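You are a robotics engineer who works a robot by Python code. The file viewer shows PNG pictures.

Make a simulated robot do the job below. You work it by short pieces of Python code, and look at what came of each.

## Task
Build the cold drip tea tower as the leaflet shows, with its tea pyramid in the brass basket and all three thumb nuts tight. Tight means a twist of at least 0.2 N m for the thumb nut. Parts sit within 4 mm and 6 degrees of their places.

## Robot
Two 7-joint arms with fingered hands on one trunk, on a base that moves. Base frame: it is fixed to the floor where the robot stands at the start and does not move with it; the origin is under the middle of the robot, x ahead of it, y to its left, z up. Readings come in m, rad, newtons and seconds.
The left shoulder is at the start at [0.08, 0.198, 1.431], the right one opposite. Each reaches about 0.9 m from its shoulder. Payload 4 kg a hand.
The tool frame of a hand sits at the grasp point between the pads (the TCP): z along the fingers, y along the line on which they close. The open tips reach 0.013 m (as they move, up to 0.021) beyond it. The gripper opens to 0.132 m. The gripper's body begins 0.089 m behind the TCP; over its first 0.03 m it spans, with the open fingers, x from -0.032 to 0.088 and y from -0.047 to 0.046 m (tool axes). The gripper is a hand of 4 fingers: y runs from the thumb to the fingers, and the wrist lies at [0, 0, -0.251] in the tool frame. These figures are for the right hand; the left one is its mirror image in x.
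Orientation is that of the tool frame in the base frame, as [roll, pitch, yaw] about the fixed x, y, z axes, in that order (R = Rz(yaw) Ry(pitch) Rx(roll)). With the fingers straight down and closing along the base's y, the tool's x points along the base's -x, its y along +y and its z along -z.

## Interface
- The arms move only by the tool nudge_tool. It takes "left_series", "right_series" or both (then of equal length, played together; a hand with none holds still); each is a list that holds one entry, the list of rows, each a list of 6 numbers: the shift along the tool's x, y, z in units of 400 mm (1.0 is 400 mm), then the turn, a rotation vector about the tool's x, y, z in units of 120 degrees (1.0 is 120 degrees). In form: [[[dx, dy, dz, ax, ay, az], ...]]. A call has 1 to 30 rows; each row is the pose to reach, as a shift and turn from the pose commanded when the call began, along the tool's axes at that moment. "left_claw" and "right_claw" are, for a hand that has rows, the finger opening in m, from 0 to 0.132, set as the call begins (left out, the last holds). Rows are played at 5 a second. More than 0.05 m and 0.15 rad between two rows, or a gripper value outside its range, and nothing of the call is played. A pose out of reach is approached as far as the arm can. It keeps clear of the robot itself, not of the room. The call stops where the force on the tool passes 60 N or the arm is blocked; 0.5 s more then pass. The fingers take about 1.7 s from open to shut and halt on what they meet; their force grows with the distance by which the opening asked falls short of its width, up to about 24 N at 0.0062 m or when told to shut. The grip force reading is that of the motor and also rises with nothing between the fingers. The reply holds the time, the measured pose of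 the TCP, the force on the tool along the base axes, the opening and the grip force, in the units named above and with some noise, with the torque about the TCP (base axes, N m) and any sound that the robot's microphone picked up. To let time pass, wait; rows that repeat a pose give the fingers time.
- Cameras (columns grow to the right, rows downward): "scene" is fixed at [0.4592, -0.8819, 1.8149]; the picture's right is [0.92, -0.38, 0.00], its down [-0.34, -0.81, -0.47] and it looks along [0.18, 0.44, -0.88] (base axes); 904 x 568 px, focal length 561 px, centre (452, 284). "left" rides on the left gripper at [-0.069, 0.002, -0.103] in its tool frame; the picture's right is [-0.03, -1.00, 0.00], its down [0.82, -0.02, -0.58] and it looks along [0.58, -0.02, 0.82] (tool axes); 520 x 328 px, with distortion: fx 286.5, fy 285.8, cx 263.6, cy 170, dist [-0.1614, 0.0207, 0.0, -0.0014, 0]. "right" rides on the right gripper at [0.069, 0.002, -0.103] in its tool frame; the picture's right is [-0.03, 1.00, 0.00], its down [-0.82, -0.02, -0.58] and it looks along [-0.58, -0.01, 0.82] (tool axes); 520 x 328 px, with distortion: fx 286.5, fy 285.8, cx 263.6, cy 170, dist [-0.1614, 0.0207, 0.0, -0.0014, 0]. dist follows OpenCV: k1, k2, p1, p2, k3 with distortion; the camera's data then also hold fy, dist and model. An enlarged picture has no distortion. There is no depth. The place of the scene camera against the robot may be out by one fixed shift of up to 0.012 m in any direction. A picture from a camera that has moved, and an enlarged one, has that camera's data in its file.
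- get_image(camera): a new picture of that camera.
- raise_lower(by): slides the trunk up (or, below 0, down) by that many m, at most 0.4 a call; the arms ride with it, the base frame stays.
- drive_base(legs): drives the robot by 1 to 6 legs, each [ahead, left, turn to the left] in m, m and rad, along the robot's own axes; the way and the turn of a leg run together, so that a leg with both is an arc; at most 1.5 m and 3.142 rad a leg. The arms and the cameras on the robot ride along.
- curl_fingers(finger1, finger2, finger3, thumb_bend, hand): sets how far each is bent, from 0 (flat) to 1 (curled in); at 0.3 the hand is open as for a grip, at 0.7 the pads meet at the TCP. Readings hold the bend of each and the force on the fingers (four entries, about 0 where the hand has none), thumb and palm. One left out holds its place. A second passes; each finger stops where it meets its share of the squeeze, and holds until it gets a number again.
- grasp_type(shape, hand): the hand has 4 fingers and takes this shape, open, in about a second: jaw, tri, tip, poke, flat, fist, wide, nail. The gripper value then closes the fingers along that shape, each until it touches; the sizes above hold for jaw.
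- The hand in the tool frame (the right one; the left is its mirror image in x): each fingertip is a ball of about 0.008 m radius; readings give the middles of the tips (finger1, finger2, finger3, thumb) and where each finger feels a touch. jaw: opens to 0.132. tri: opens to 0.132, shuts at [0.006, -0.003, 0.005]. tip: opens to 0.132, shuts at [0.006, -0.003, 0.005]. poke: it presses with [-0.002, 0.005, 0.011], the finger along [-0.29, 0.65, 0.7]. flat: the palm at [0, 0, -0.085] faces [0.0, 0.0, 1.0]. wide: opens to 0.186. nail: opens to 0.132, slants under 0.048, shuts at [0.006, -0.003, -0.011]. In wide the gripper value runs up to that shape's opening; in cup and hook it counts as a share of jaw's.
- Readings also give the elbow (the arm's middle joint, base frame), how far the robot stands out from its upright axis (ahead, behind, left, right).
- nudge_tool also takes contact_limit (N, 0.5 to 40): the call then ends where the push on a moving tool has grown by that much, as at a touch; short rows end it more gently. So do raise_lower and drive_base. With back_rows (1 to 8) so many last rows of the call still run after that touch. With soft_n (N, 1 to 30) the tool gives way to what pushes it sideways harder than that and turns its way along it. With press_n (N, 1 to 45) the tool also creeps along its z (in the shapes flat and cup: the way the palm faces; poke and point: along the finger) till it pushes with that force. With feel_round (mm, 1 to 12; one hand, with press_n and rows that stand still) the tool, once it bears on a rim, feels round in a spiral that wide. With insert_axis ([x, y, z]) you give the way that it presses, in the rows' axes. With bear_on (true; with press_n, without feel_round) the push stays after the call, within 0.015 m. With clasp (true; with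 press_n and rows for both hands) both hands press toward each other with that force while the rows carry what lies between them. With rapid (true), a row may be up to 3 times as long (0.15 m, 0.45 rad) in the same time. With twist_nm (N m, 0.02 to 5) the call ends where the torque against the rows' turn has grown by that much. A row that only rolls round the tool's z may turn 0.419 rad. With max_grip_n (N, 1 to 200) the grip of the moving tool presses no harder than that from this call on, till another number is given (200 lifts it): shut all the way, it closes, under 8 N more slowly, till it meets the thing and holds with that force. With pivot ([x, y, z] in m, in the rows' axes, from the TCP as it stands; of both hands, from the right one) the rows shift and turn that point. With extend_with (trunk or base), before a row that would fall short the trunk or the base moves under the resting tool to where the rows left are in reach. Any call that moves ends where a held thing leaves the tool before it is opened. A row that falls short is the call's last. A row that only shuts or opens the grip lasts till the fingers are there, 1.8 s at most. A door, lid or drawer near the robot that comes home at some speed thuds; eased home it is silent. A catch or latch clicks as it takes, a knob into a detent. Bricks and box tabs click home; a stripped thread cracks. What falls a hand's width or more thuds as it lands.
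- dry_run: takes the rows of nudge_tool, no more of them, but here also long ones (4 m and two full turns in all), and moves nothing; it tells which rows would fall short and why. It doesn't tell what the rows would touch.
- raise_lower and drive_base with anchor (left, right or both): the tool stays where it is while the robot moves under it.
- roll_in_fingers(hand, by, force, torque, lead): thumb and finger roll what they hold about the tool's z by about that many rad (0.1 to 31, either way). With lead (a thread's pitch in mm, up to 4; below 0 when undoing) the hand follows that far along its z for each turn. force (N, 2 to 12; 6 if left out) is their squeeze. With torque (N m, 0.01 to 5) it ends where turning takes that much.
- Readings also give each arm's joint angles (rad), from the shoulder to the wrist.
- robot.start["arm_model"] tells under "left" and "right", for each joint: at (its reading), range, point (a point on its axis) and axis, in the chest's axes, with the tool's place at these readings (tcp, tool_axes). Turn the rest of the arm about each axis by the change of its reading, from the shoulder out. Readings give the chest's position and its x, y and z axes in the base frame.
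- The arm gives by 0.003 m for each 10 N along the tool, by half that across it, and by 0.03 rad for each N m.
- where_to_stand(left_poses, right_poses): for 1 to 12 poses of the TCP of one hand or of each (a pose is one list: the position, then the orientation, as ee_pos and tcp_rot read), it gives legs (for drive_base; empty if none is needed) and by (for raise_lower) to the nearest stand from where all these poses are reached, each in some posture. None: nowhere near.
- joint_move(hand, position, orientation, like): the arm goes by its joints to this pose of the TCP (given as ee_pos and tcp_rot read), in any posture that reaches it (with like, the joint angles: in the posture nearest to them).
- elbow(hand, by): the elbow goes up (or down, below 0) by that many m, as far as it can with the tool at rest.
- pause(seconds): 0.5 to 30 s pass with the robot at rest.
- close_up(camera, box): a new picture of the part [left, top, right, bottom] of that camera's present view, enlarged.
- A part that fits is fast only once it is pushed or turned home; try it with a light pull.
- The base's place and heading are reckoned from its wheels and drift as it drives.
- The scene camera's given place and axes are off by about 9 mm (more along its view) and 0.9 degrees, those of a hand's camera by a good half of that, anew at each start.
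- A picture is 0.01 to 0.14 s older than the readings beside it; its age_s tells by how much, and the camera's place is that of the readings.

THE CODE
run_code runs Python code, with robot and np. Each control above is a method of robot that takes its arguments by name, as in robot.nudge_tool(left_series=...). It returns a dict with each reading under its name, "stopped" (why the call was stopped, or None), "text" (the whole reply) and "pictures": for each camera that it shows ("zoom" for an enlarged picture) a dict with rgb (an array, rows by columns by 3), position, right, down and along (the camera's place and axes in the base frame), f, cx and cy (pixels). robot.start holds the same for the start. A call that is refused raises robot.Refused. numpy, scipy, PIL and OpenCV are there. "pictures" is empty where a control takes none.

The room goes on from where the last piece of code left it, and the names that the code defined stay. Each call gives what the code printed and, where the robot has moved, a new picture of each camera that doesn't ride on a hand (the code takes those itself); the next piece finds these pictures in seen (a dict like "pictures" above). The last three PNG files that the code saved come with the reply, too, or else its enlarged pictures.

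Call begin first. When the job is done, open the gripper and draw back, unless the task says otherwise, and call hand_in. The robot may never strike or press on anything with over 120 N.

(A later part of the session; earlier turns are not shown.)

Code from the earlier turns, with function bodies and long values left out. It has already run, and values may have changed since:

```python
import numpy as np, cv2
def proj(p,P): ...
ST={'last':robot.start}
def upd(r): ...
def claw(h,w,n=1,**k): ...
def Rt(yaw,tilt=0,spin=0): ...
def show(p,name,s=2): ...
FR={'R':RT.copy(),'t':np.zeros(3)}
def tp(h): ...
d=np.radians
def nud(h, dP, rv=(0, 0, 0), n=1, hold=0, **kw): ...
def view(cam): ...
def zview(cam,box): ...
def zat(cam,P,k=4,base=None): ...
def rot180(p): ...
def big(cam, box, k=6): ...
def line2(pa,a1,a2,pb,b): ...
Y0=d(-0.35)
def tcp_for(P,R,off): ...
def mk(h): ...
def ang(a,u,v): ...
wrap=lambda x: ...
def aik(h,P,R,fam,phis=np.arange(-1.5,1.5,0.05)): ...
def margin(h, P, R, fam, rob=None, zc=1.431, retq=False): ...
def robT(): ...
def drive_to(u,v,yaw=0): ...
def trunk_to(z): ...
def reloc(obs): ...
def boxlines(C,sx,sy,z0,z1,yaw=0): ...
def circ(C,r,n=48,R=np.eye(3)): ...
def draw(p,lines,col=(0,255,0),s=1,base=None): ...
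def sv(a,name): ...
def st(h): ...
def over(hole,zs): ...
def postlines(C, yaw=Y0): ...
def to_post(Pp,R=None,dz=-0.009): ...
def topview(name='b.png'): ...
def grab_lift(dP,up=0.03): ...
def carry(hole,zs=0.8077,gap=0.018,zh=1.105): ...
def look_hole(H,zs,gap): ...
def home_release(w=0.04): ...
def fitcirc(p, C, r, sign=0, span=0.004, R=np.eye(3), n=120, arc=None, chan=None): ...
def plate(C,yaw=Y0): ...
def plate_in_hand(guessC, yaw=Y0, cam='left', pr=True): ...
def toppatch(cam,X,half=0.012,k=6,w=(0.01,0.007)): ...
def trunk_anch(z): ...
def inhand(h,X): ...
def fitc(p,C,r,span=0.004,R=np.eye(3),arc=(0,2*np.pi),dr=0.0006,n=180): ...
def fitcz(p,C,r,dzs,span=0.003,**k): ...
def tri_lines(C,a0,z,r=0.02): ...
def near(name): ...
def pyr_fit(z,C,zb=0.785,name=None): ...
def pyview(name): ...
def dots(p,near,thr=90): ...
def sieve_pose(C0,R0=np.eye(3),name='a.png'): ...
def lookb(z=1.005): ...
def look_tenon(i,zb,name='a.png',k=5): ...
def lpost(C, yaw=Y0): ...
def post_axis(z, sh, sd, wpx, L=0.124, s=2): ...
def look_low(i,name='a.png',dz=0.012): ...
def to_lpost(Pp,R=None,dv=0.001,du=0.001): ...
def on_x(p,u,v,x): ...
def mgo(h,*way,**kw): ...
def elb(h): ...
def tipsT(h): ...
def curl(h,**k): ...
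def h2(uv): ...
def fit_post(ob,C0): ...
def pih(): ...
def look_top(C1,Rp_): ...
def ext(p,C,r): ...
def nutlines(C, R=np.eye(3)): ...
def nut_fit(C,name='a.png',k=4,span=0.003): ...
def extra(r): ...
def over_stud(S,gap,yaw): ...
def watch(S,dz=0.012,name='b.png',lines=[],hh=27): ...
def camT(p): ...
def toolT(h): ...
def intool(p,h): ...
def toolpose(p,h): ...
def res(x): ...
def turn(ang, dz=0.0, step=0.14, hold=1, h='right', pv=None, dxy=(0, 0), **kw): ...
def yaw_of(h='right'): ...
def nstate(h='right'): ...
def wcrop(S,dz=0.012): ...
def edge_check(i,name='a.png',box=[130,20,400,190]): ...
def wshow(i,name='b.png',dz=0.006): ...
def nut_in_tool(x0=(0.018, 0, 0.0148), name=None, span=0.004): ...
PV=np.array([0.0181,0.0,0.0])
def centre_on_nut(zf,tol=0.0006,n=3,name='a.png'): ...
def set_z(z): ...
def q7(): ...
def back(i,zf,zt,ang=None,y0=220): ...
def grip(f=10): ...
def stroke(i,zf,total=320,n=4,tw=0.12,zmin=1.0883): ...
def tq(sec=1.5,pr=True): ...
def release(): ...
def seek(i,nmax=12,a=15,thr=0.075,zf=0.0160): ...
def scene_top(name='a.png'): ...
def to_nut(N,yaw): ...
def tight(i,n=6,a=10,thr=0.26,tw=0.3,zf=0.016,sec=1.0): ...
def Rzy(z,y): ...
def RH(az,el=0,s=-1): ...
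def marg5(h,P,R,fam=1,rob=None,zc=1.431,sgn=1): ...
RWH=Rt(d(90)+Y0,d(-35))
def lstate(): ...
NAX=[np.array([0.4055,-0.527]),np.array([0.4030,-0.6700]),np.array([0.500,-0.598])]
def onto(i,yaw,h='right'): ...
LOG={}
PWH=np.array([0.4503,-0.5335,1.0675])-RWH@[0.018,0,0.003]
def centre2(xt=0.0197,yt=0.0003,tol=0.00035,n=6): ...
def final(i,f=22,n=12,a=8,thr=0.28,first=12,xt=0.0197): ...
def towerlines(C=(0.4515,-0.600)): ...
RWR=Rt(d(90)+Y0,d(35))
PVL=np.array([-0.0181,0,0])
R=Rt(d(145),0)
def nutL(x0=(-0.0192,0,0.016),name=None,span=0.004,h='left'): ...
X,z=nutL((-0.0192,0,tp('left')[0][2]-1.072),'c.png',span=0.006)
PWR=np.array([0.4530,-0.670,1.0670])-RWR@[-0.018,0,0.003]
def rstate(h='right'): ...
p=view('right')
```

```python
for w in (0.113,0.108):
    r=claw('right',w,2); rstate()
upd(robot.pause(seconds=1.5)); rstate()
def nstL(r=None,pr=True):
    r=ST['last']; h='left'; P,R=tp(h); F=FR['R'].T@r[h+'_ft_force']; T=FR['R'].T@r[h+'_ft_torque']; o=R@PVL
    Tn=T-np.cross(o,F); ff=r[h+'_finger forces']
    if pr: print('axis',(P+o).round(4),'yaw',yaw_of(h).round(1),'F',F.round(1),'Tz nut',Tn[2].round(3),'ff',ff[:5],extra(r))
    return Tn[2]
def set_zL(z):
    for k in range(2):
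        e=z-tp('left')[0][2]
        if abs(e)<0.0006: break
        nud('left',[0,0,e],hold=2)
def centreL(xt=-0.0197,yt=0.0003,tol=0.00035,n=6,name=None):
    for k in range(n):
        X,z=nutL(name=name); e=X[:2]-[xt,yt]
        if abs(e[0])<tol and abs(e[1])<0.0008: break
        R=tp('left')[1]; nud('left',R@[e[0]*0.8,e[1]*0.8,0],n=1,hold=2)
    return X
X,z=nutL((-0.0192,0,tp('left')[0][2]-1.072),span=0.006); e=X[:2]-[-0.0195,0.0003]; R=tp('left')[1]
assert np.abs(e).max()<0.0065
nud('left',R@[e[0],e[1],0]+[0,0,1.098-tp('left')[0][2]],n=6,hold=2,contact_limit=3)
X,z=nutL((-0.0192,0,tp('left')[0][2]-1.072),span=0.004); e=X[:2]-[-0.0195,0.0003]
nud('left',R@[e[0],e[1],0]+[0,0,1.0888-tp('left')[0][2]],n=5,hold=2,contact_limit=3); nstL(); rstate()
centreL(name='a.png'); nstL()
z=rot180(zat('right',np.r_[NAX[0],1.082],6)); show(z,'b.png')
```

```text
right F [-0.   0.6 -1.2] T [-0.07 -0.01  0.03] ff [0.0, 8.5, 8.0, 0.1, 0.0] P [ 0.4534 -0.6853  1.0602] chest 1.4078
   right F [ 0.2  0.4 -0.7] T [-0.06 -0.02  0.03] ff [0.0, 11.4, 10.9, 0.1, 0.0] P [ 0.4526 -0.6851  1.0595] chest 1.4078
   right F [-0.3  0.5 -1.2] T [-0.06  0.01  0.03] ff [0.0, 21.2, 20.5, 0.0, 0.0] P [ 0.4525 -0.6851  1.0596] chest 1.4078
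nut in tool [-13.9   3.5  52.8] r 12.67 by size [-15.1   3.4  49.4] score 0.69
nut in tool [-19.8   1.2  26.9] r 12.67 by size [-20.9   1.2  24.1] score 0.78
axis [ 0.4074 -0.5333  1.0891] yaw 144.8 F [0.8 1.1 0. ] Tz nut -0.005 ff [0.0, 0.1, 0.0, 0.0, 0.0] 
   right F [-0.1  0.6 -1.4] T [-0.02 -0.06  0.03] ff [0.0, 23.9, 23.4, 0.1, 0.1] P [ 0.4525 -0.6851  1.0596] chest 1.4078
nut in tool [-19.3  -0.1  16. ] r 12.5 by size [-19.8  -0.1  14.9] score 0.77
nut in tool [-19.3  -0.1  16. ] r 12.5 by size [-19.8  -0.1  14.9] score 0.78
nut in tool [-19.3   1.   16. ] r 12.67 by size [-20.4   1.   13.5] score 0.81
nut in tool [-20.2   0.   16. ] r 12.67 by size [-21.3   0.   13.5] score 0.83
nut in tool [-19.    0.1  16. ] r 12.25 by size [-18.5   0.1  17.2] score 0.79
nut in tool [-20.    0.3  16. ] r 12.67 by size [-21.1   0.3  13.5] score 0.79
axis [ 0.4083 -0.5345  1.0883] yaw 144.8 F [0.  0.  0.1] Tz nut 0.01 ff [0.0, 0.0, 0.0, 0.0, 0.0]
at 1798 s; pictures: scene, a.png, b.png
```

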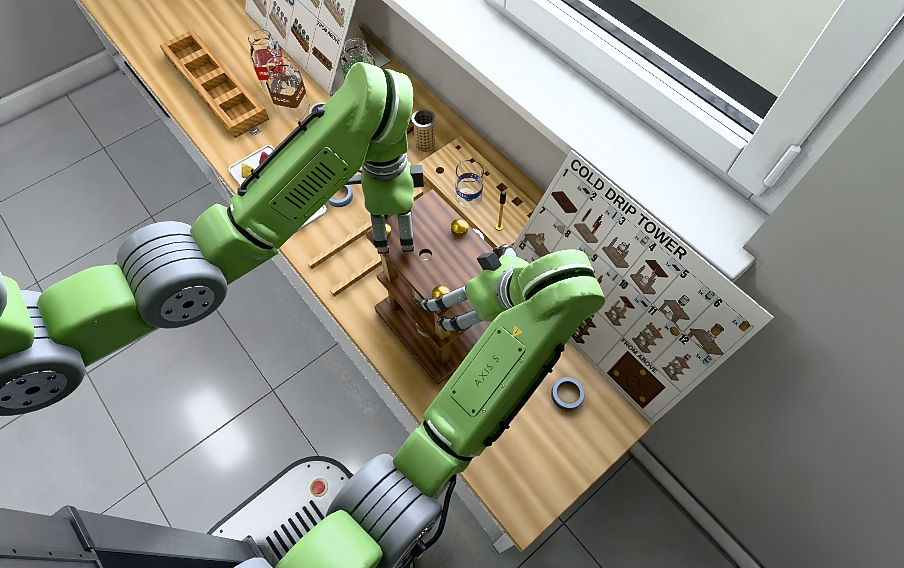

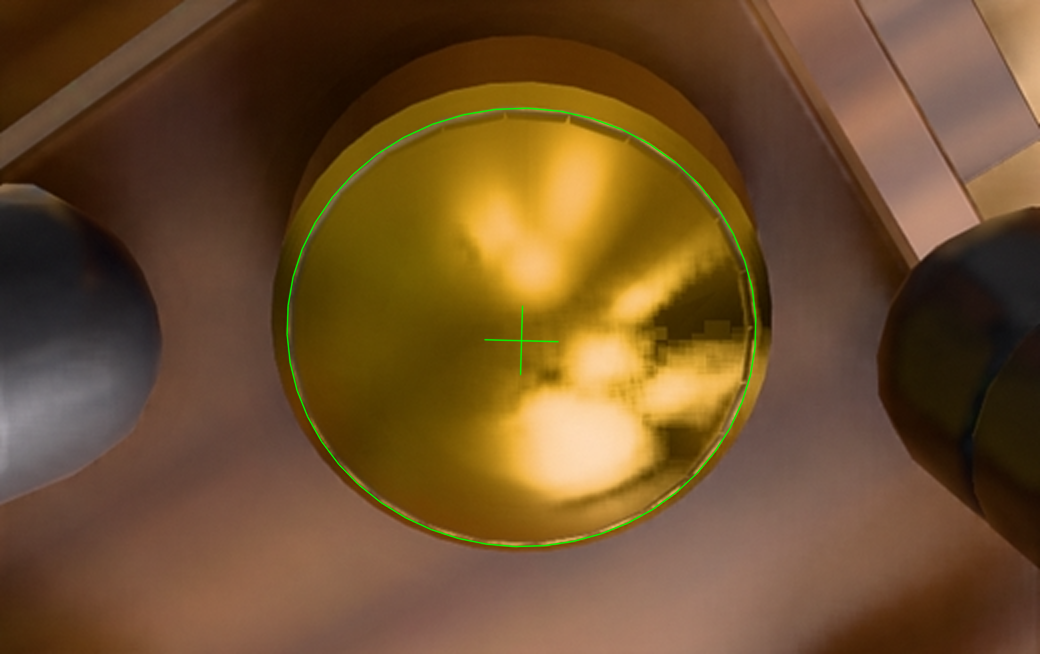

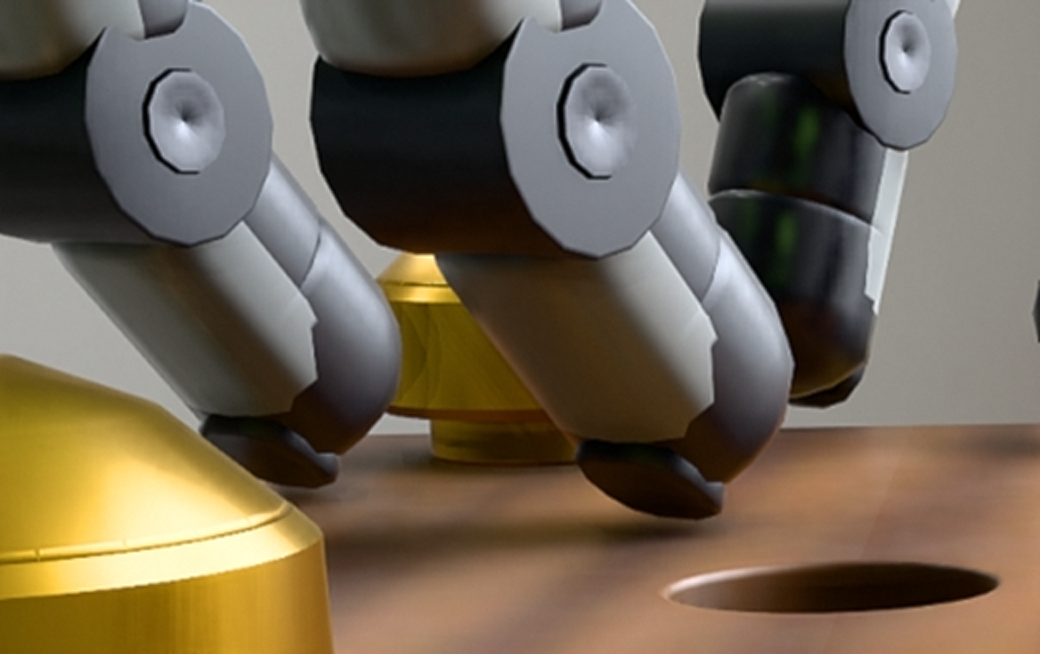

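```python
def gripL(f=10): claw('left',0.030,2); claw('left',0.0,6,max_grip_n=f); nstL()
def relL(): claw('left',0.026,1,max_grip_n=10); claw('left',0.032,1); claw('left',0.038,2)
def tqL(sec=0.5): upd(robot.pause(seconds=sec)); return nstL()
claw('left',0.033,2); set_zL(1.0880)
centreL(-0.0182); gripL(10); X0,z=nutL(name='a.png'); tqL(1.0); print(ST['last'].get('left_touch')); rstate()
z=rot180(zat('right',np.r_[NAX[0],1.082],6)); show(z,'b.png')
```

```text
nut in tool [-20.    0.3  16. ] r 12.67 by size [-21.1   0.3  13.5] score 0.79
nut in tool [-19.1   0.4  16. ] r 12.33 by size [-18.9   0.4  16.4] score 0.78
nut in tool [-17.9   0.7  16. ] r 12.5 by size [-18.4   0.7  14.9] score 0.78
axis [ 0.4072 -0.532   1.0891] yaw 144.9 F [-0.2 -0.3  0.8] Tz nut 0.034 ff [9.7, 0.0, 0.0, 0.0, 9.3] 
nut in tool [-17.9   0.6  16. ] r 12.67 by size [-19.1   0.6  13.5] score 0.71
axis [ 0.4072 -0.532   1.0892] yaw 144.9 F [0.2 0.3 0. ] Tz nut 0.056 ff [9.7, 0.1, 0.0, 0.0, 9.2] 
[[-0.0204, 0.0136, 0.0048], None, None, [-0.0186, -0.013, 0.0048]]
   right F [-0.5  0.5 -1.4] T [-0.07  0.03  0.  ] ff [0.0, 24.1, 23.5, 0.1, 0.0] P [ 0.4525 -0.685   1.0596] chest 1.4077
at 1804 s; pictures: scene, a.png, b.png
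```

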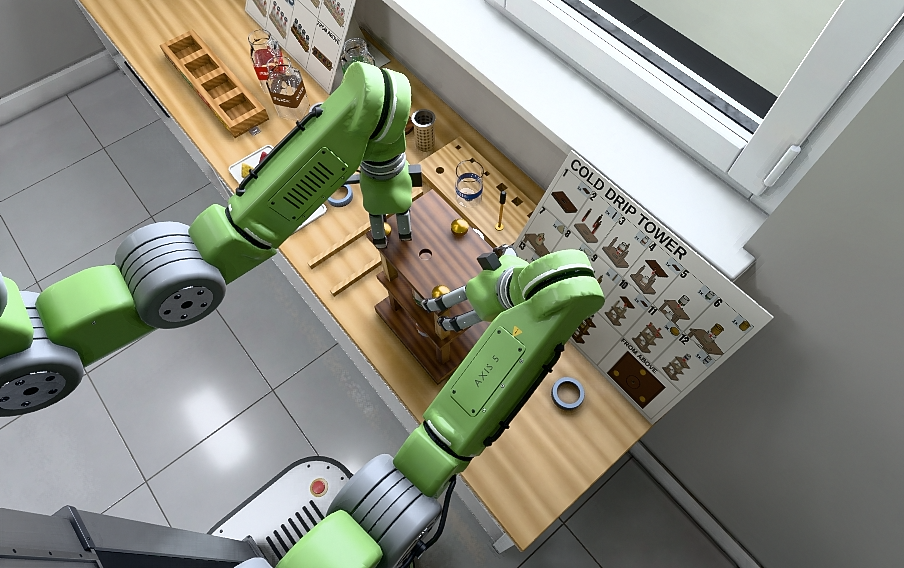

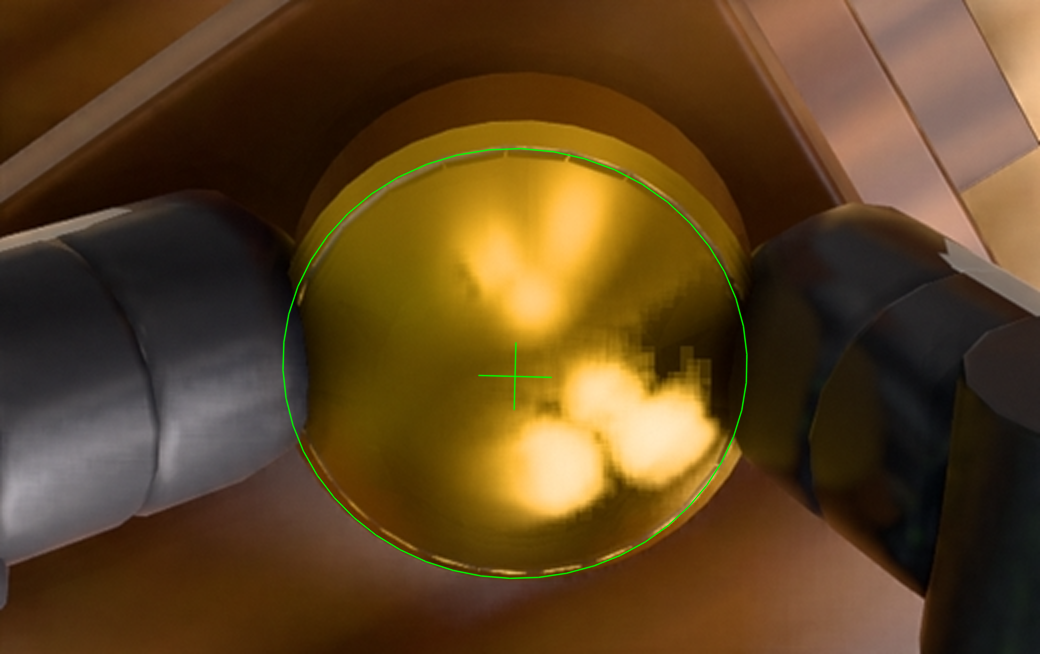

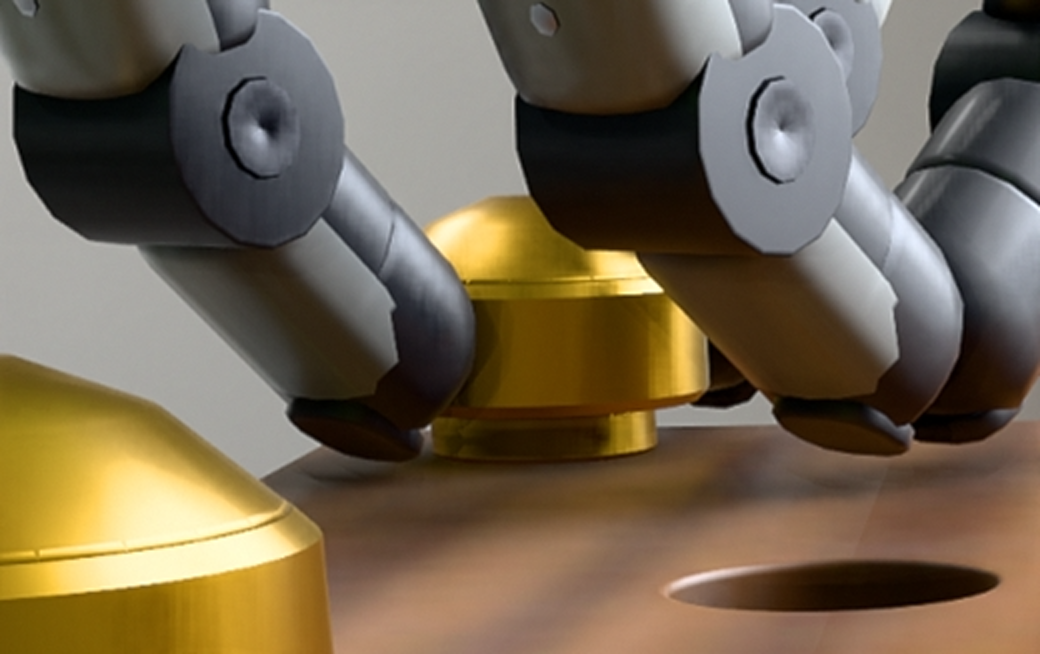

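```python
def finalL(i,xt,f=22,n=14,a=9,thr=0.285,first=12):
    ims=[]; Ts=[]
    r=claw('left',0.0,2,max_grip_n=f)
    for k in range(n):
        r=turn(d(first if k==0 else a),h='left',pv=PVL,twist_nm=0.30,step=0.06,hold=1); Tn=nstL()
        X,z=nutL((-0.018,0,0.016),span=0.005); ims.append(z['rgb'])
        if abs(X[0]-xt)>0.002 or ST['last']['left_finger forces'][0]<12 and k>0: print('drift'); break
        T=tqL(0.5) if Tn>0.18 else Tn
        Ts.append((float(round(Tn,3)),float(round(T,3))))
        if (T+Tn)/2>thr or r['stopped']: print('reached'); break
        if (T+Tn)/2>0.22: a=5
    rstate(); ims.append(rot180(zat('right',np.r_[NAX[i],1.082],6))['rgb']); relL()
    L=ims[-6:]
    while len(L)<6: L.append(L[-1]*0)
    sv(np.concatenate([np.concatenate(L[:3],1),np.concatenate(L[3:6],1)],0),'a.png')
    LOG.setdefault(i,[]).append(Ts); print(Ts); nstL(); rstate()
finalL(0,-0.0180)
p=view('right'); sv(draw(p,plate(np.array([0.4525,-0.600,1.072])),s=2),'b.png')
```

```text
axis [ 0.4054 -0.5326  1.0878] yaw 133.1 F [0.8 0.3 0.9] Tz nut 0.094 ff [20.6, 0.1, 0.0, 0.1, 20.7] 
nut in tool [-18.2   0.6  16. ] r 12.33 by size [-18.    0.6  16.4] score 0.69
axis [ 0.4059 -0.5333  1.0876] yaw 124.1 F [1.2 0.5 0.7] Tz nut 0.143 ff [20.8, 0.0, 0.0, 0.0, 21.7] 
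nut in tool [-17.9   0.6  16. ] r 12.5 by size [-18.4   0.6  14.9] score 0.69
axis [ 0.4058 -0.532   1.0883] yaw 115.3 F [ 1.2  0.1 -0.4] Tz nut 0.15 ff [21.2, 0.0, 0.0, 0.0, 21.6] 
nut in tool [-17.9   0.6  16. ] r 12.5 by size [-18.4   0.6  14.9] score 0.69
axis [ 0.4069 -0.532   1.0886] yaw 106.3 F [0.3 0.3 1.2] Tz nut 0.197 ff [21.5, 0.0, 0.0, 0.0, 22.7] 
nut in tool [-18.2   0.8  16. ] r 12.25 by size [-17.7   0.8  17.2] score 0.71
axis [ 0.4068 -0.532   1.0886] yaw 106.3 F [ 0.8 -0.5 -1.3] Tz nut 0.212 ff [21.6, 0.0, 0.0, 0.1, 22.7] 
axis [ 0.4073 -0.5322  1.0884] yaw 97.3 F [ 0.5 -0.6  0.7] Tz nut 0.187 ff [21.7, 0.0, 0.0, 0.0, 22.3] 
nut in tool [-18.2   0.8  16. ] r 12.25 by size [-17.7   0.8  17.2] score 0.73
axis [ 0.4073 -0.5321  1.0884] yaw 97.3 F [ 1.3 -0.1  0. ] Tz nut 0.234 ff [21.7, 0.0, 0.1, 0.0, 22.3] 
axis [ 0.4054 -0.5319  1.0883] yaw 88.3 F [ 1.6 -1.3  0.8] Tz nut 0.239 ff [22.5, 0.0, 0.0, 0.0, 23.2] 
nut in tool [-18.2   0.6  16. ] r 12.33 by size [-18.    0.6  16.4] score 0.7
axis [ 0.4054 -0.5319  1.0884] yaw 88.3 F [ 0.8 -1.3  1. ] Tz nut 0.254 ff [22.4, 0.1, 0.0, 0.1, 23.2] 
axis [ 0.4062 -0.531   1.0882] yaw 83.3 F [ 1.7 -2.3  0. ] Tz nut 0.235 ff [22.2, 0.0, 0.0, 0.0, 23.6] 
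nut in tool [-18.2   0.8  16. ] r 12.17 by size [-17.3   0.8  18. ] score 0.74
axis [ 0.4062 -0.531   1.0881] yaw 83.5 F [ 2.  -0.3 -0.2] Tz nut 0.297 ff [22.2, 0.1, 0.0, 0.0, 23.6] 
axis [ 0.4074 -0.5314  1.0893] yaw 78.6 F [ 0.7 -0.7  0.7] Tz nut 0.255 ff [22.6, 0.0, 0.0, 0.0, 23.5] 
nut in tool [-18.2   0.8  16. ] r 12.25 by size [-17.7   0.8  17.2] score 0.74
axis [ 0.4074 -0.5313  1.0893] yaw 78.6 F [ 1.  -0.9 -1.1] Tz nut 0.29 ff [22.6, 0.0, 0.0, 0.0, 23.3] 
axis [ 0.4069 -0.5318  1.0892] yaw 73.5 F [1.5 0.5 0.3] Tz nut 0.274 ff [23.0, 0.0, 0.1, 0.1, 24.1] 
nut in tool [-17.9   0.9  16. ] r 12.17 by size [-17.    0.9  18. ] score 0.71
axis [ 0.4069 -0.5319  1.0892] yaw 73.4 F [ 1.1  0.7 -0.6] Tz nut 0.275 ff [22.7, 0.1, 0.0, 0.1, 24.0] 
axis [ 0.4068 -0.5315  1.0882] yaw 68.4 F [ 0.9 -0.2 -0.5] Tz nut 0.336 ff [23.0, 0.0, 0.1, 0.0, 24.1] 
nut in tool [-17.9   1.   16. ] r 12.17 by size [-17.   1.  18.] score 0.74
axis [ 0.4068 -0.5315  1.0882] yaw 68.4 F [1.4 1.1 0.5] Tz nut 0.326 ff [23.0, 0.0, 0.0, 0.1, 24.0] 
reached
   right F [-1.   0.2 -0.9] T [-0.05 -0.05 -0.03] ff [0.0, 23.9, 22.6, 0.1, 0.1] P [ 0.4524 -0.6853  1.0598] chest 1.4081
[(0.094, 0.094), (0.143, 0.143), (0.15, 0.15), (0.197, 0.212), (0.187, 0.234), (0.239, 0.254), (0.235, 0.297), (0.255, 0.29), (0.274, 0.275), (0.336, 0.326)]
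axis [ 0.4065 -0.5316  1.0878] yaw 68.0 F [-0.7  0.4 -0.1] Tz nut 0.005 ff [0.1, 0.1, 0.1, 0.0, 0.0] 
   right F [-0.8  1.3 -0.3] T [-0.01 -0.06  0.03] ff [0.0, 23.5, 23.0, 0.0, 0.0] P [ 0.4525 -0.6851  1.0598] chest 1.4082
at 1824 s; pictures: scene, a.png, b.png
```

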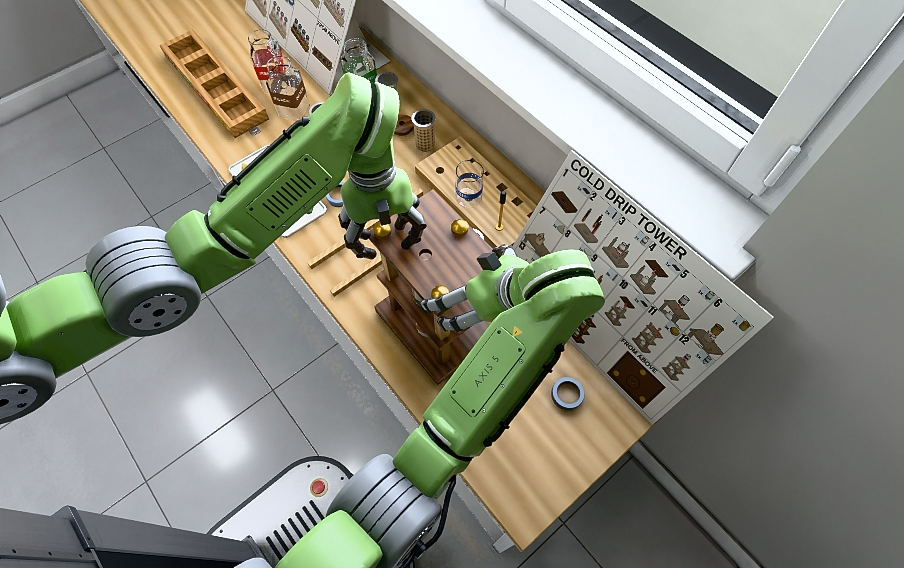

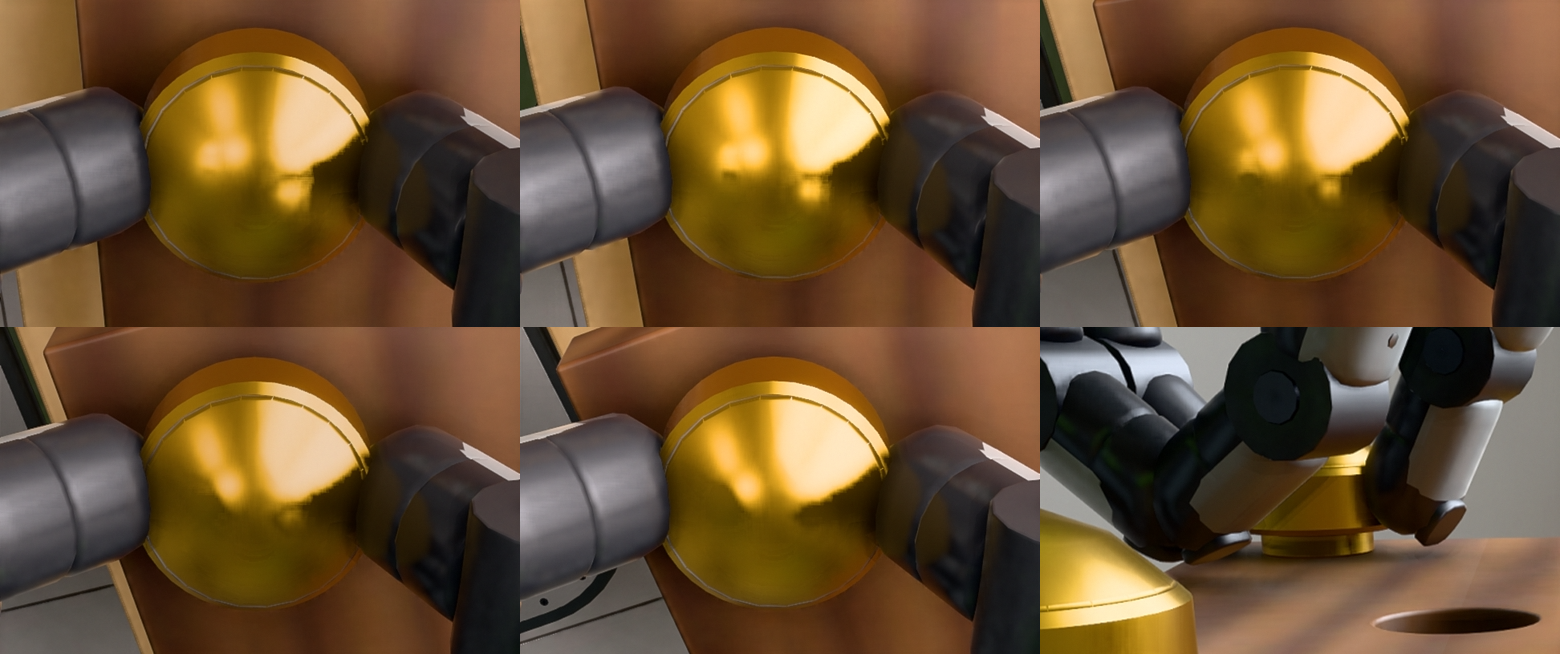

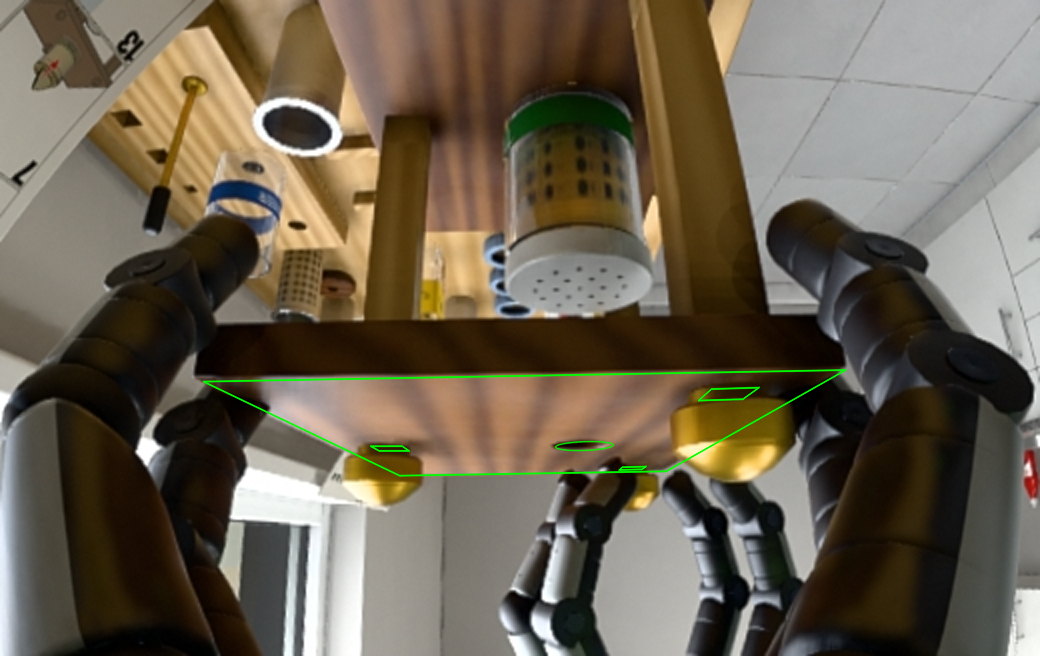

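```python
nud('left',[0,0,0.003],hold=1); nud('left',[0,0,0.032],n=4,contact_limit=5)
R=Rt(d(112),0); B=np.array([0.503,-0.604])
mgo('left',(np.r_[B,1.122]-R@PVL,R),step=0.015,contact_limit=4,claw=0.040); rstate()
X,z=nutL((-0.018,0,tp('left')[0][2]-1.072),'c.png',span=0.006); e=X[:2]-[-0.018,0.0003]
assert np.abs(e).max()<0.0065
nud('left',R@[e[0],e[1],0]+[0,0,1.098-tp('left')[0][2]],n=6,hold=2,contact_limit=3)
X,z=nutL((-0.018,0,tp('left')[0][2]-1.072),span=0.004); e=X[:2]-[-0.018,0.0003]
nud('left',R@[e[0],e[1],0]+[0,0,1.0885-tp('left')[0][2]],n=5,hold=2,contact_limit=3); nstL(); rstate()
claw('left',0.033,2); set_zL(1.0882)
centreL(-0.0181); gripL(10); X0,z=nutL(name='a.png'); tqL(1.0); print(ST['last'].get('left_touch')); rstate()
z=rot180(zat('right',np.r_[B,1.082],5)); show(z,'b.png')
```

```text
! None left hand out of reach, approached as far as the arm can: row 4 (row 4: joint 3, 6 at its end (1 is at the shoulder); short by 0.007 m and 0.0 rad) |
left at [ 0.5093 -0.6215  1.1227] err mm [ 0.5  0.7 -0.7] deg [ 0.1 -0.   0.1] F [0.7 0.7 0.2] w 0.0395
   right F [-0.5  1.1  0. ] T [-0.02 -0.04  0.05] ff [0.1, 23.5, 23.0, 0.0, 0.1] P [ 0.4526 -0.6855  1.0598] chest 1.4074
nut in tool [-18.2   0.8  50.7] r 12.17 by size [-17.3   0.8  53.3] score 0.75
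nut in tool [-18.2   0.1  26.7] r 12.17 by size [-17.3   0.1  28.8] score 0.8
axis [ 0.5019 -0.6044  1.0874] yaw 111.8 F [-0.6 -0.1 -0.7] Tz nut 0.01 ff [0.0, 0.0, 0.0, 0.0, 0.0] 
   right F [-0.7  1.1 -0.5] T [-0.01 -0.06  0.08] ff [0.0, 23.6, 23.1, 0.0, 0.1] P [ 0.4525 -0.6854  1.0598] chest 1.4116
nut in tool [-19.2   0.5  16. ] r 12.0 by size [-17.6   0.5  19.5] score 0.77
nut in tool [-17.8   0.4  16. ] r 12.0 by size [-16.2   0.4  19.5] score 0.75
axis [ 0.5014 -0.6042  1.0894] yaw 111.8 F [0.9 0.1 0.2] Tz nut 0.016 ff [8.8, 0.0, 0.1, 0.1, 8.4] 
nut in tool [-18.6   0.2  16. ] r 12.83 by size [-20.4   0.2  12.1] score 0.6
axis [ 0.5014 -0.6042  1.0893] yaw 111.8 F [-0.6 -0.   0. ] Tz nut -0.011 ff [9.0, 0.0, 0.0, 0.1, 8.5] 
[[-0.0172, 0.0117, 0.0045], None, None, [-0.0192, -0.0129, 0.0052]]
   right F [-0.4  1.  -0.1] T [-0.04 -0.04  0.02] ff [0.1, 23.4, 23.2, 0.0, 0.0] P [ 0.4525 -0.6853  1.0598] chest 1.4116
at 1842 s; pictures: scene, c.png, a.png, b.png
```

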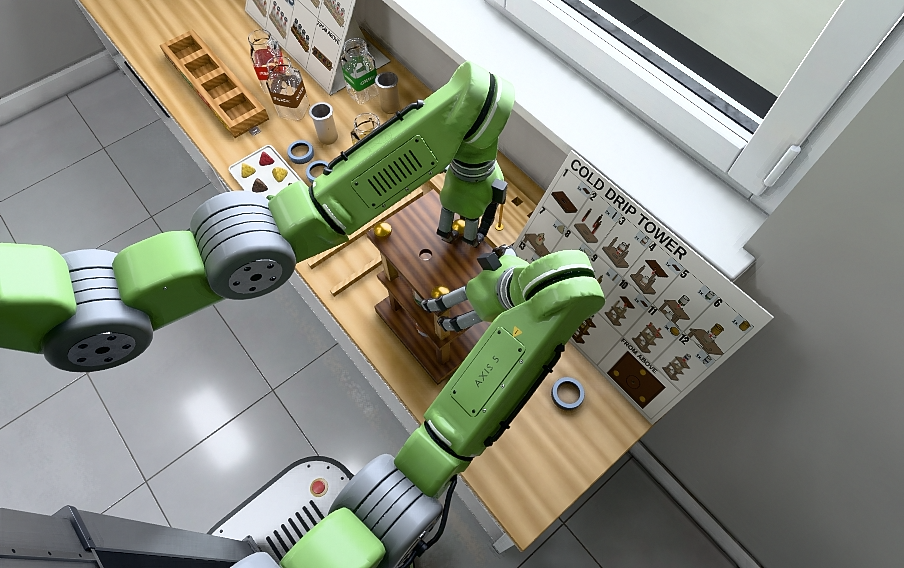

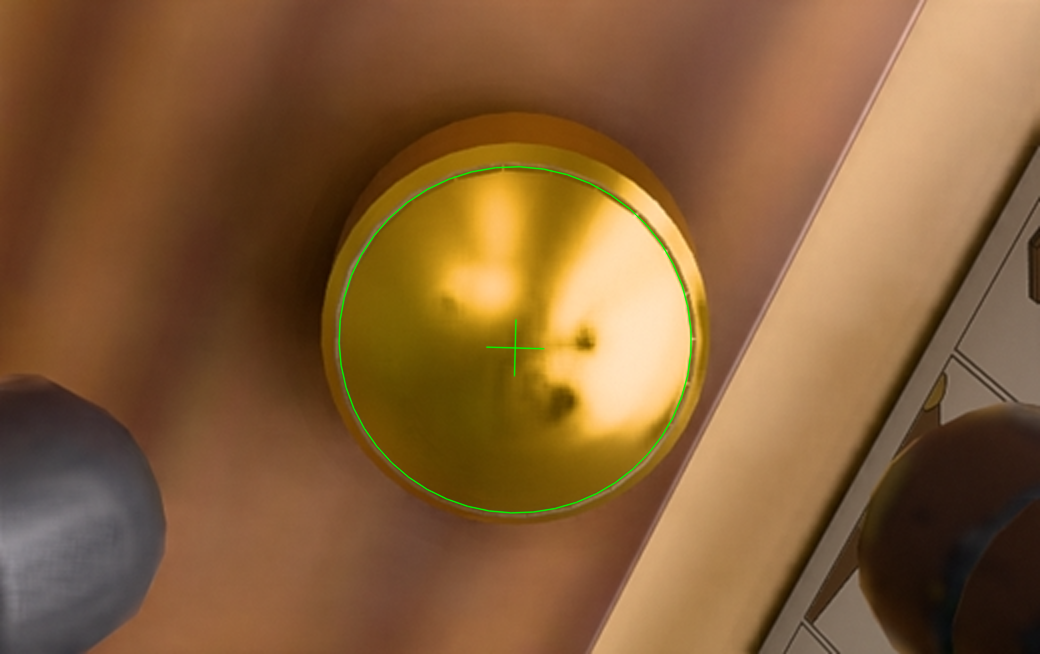

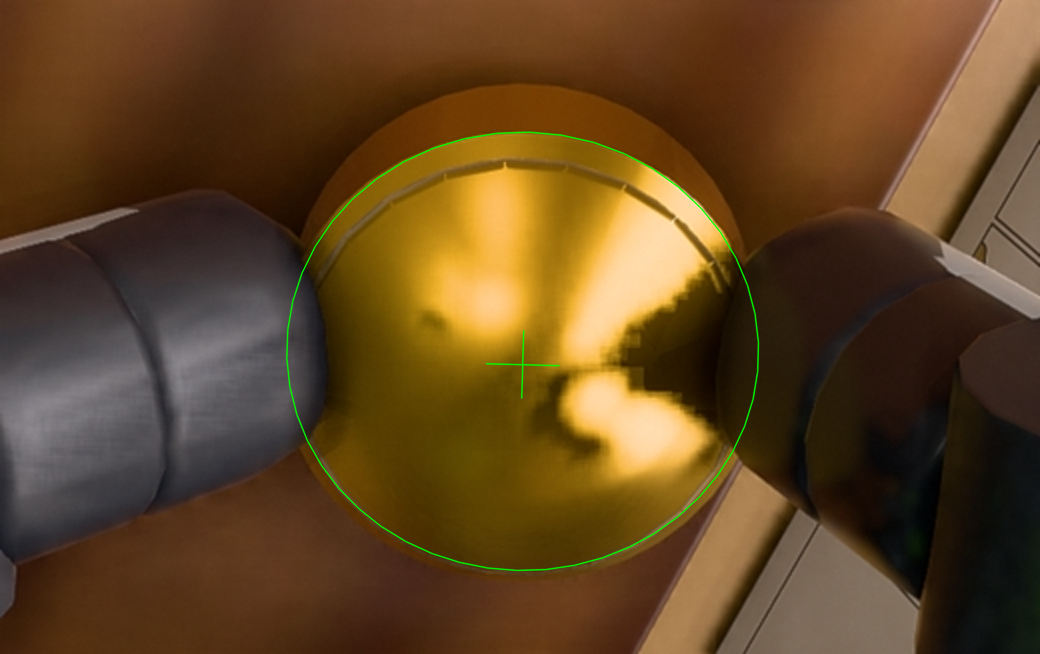

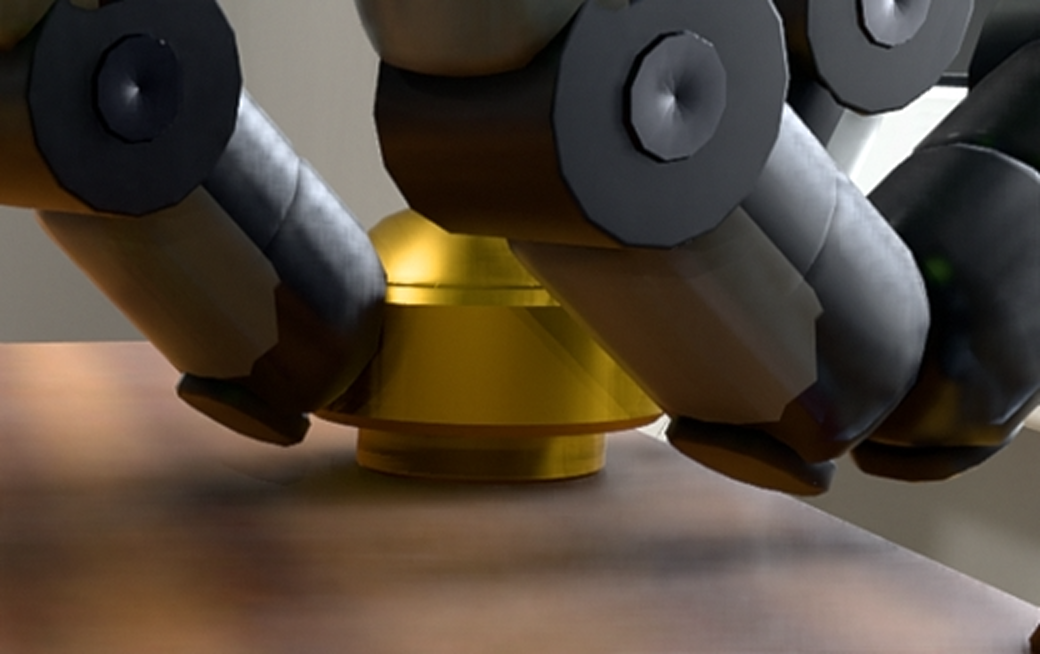

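```python
relL(); claw('left',0.033,2); nud('left',[0,0,-0.0022],n=2,hold=2,contact_limit=3); nstL()
centreL(-0.0181); gripL(10); X0,z=nutL((-0.018,0,0.016),name='a.png'); tqL(1.0); print(ST['last'].get('left_touch')); rstate()
z=rot180(zat('right',np.r_[B,1.082],5)); show(z,'b.png')
```

```text
axis [ 0.5007 -0.6032  1.088 ] yaw 111.8 F [ 0.2  0.6 -0.6] Tz nut 0.007 ff [0.1, 0.0, 0.0, 0.0, 0.0] 
nut in tool [-16.1  -0.2  16. ] r 12.33 by size [-15.9  -0.2  16.4] score 0.74
nut in tool [-18.    0.7  16. ] r 12.33 by size [-17.8   0.7  16.4] score 0.75
axis [ 0.5023 -0.6054  1.0876] yaw 111.8 F [-0.3 -0.1 -0.3] Tz nut -0.025 ff [8.2, 0.1, 0.0, 0.0, 8.2] 
nut in tool [-17.8   0.7  16. ] r 12.33 by size [-17.6   0.7  16.4] score 0.68
axis [ 0.5022 -0.6056  1.0875] yaw 111.8 F [ 0.5 -0.4 -0.1] Tz nut -0.034 ff [8.9, 0.0, 0.0, 0.0, 9.0] 
[[-0.0178, 0.0126, 0.005], None, None, [-0.0189, -0.0127, 0.0052]]
   right F [-0.3  0.8  0.7] T [-0.02 -0.08  0.07] ff [0.0, 23.5, 22.8, 0.0, 0.0] P [ 0.4525 -0.6854  1.0599] chest 1.4116
at 1851 s; pictures: scene, a.png, b.png
```

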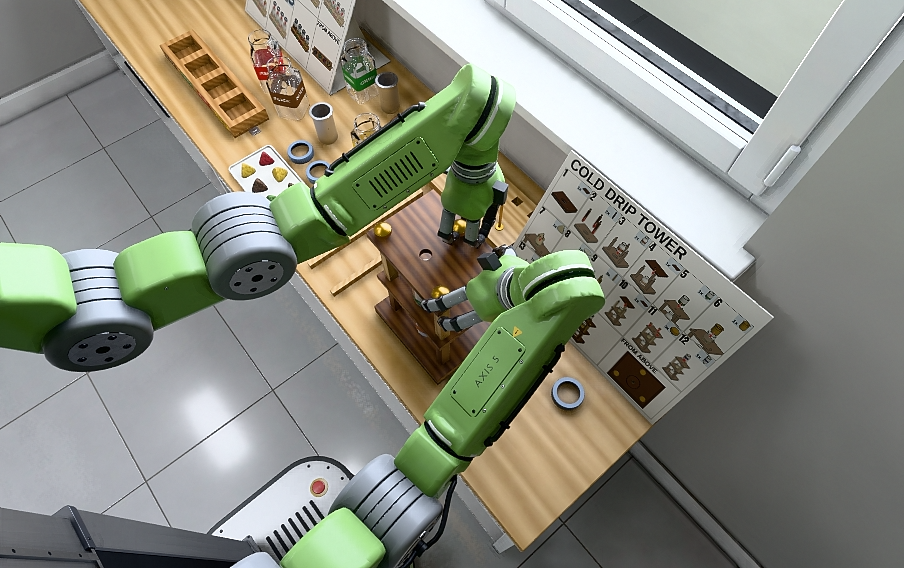

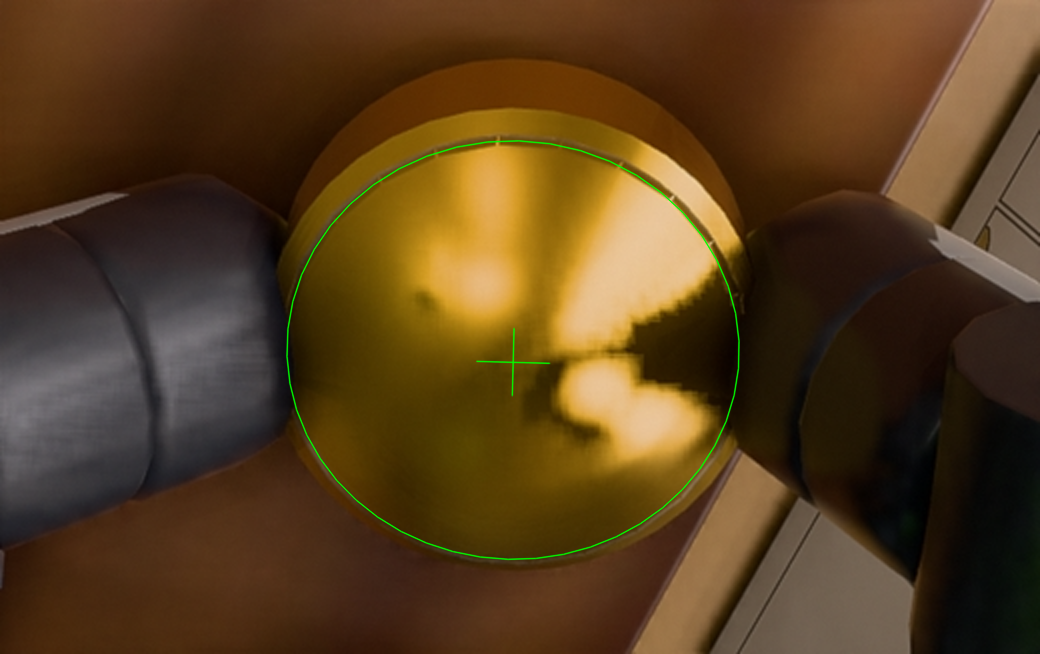

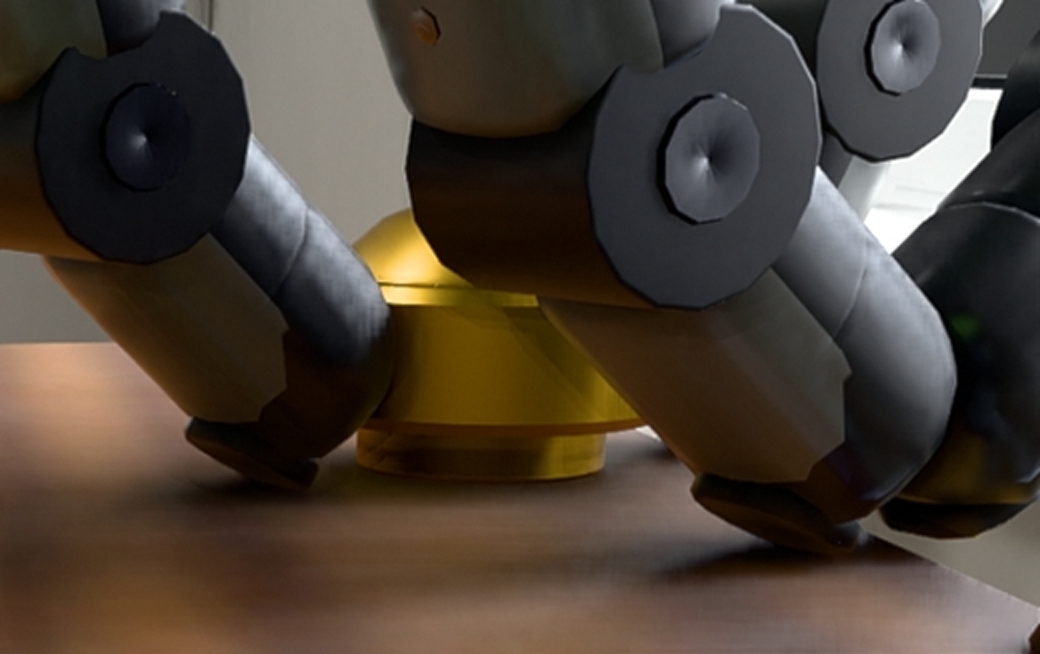

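```python
NAX[2]=B
finalL(2,-0.0179,a=6,first=8,n=12,thr=0.29)
```

```text
axis [ 0.5007 -0.6066  1.0882] yaw 104.4 F [ 1.7  0.9 -0.7] Tz nut 0.163 ff [20.2, 0.0, 0.0, 0.0, 21.8] 
nut in tool [-18.    0.4  16. ] r 12.33 by size [-17.8   0.4  16.4] score 0.74
axis [ 0.5023 -0.6063  1.0875] yaw 98.3 F [ 1.1 -0.5 -0.2] Tz nut 0.239 ff [21.6, 0.1, 0.1, 0.1, 22.9] 
nut in tool [-17.6   0.4  16. ] r 12.33 by size [-17.4   0.4  16.4] score 0.73
axis [ 0.5023 -0.6063  1.0875] yaw 98.3 F [ 1.2  0.2 -0.5] Tz nut 0.233 ff [21.6, 0.0, 0.0, 0.0, 22.7] 
axis [ 0.5023 -0.6061  1.0868] yaw 93.7 F [ 1.9 -0.2 -1. ] Tz nut 0.315 ff [22.6, 0.1, 0.1, 0.1, 24.2] 
nut in tool [-17.2   0.3  16. ] r 12.33 by size [-17.    0.3  16.4] score 0.7
axis [ 0.5023 -0.6061  1.0868] yaw 93.7 F [ 1.7 -0.  -0.4] Tz nut 0.28 ff [22.6, 0.0, 0.1, 0.1, 24.0] 
reached
   right F [-2.5  0.8 -0.1] T [-0.04 -0.13 -0.13] ff [0.1, 24.5, 22.3, 0.0, 0.1] P [ 0.4525 -0.6856  1.0599] chest 1.4116
[(0.163, 0.163), (0.239, 0.233), (0.315, 0.28)]
axis [ 0.5021 -0.6063  1.0871] yaw 93.2 F [-0.5  0.6  0.6] Tz nut 0.002 ff [0.0, 0.1, 0.0, 0.0, 0.0] 
   right F [-0.8  1.   0. ] T [-0.03 -0.05  0.12] ff [0.1, 23.9, 23.4, 0.0, 0.0] P [ 0.4525 -0.6854  1.0598] chest 1.4116
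at 1859 s; pictures: scene, a.png
```

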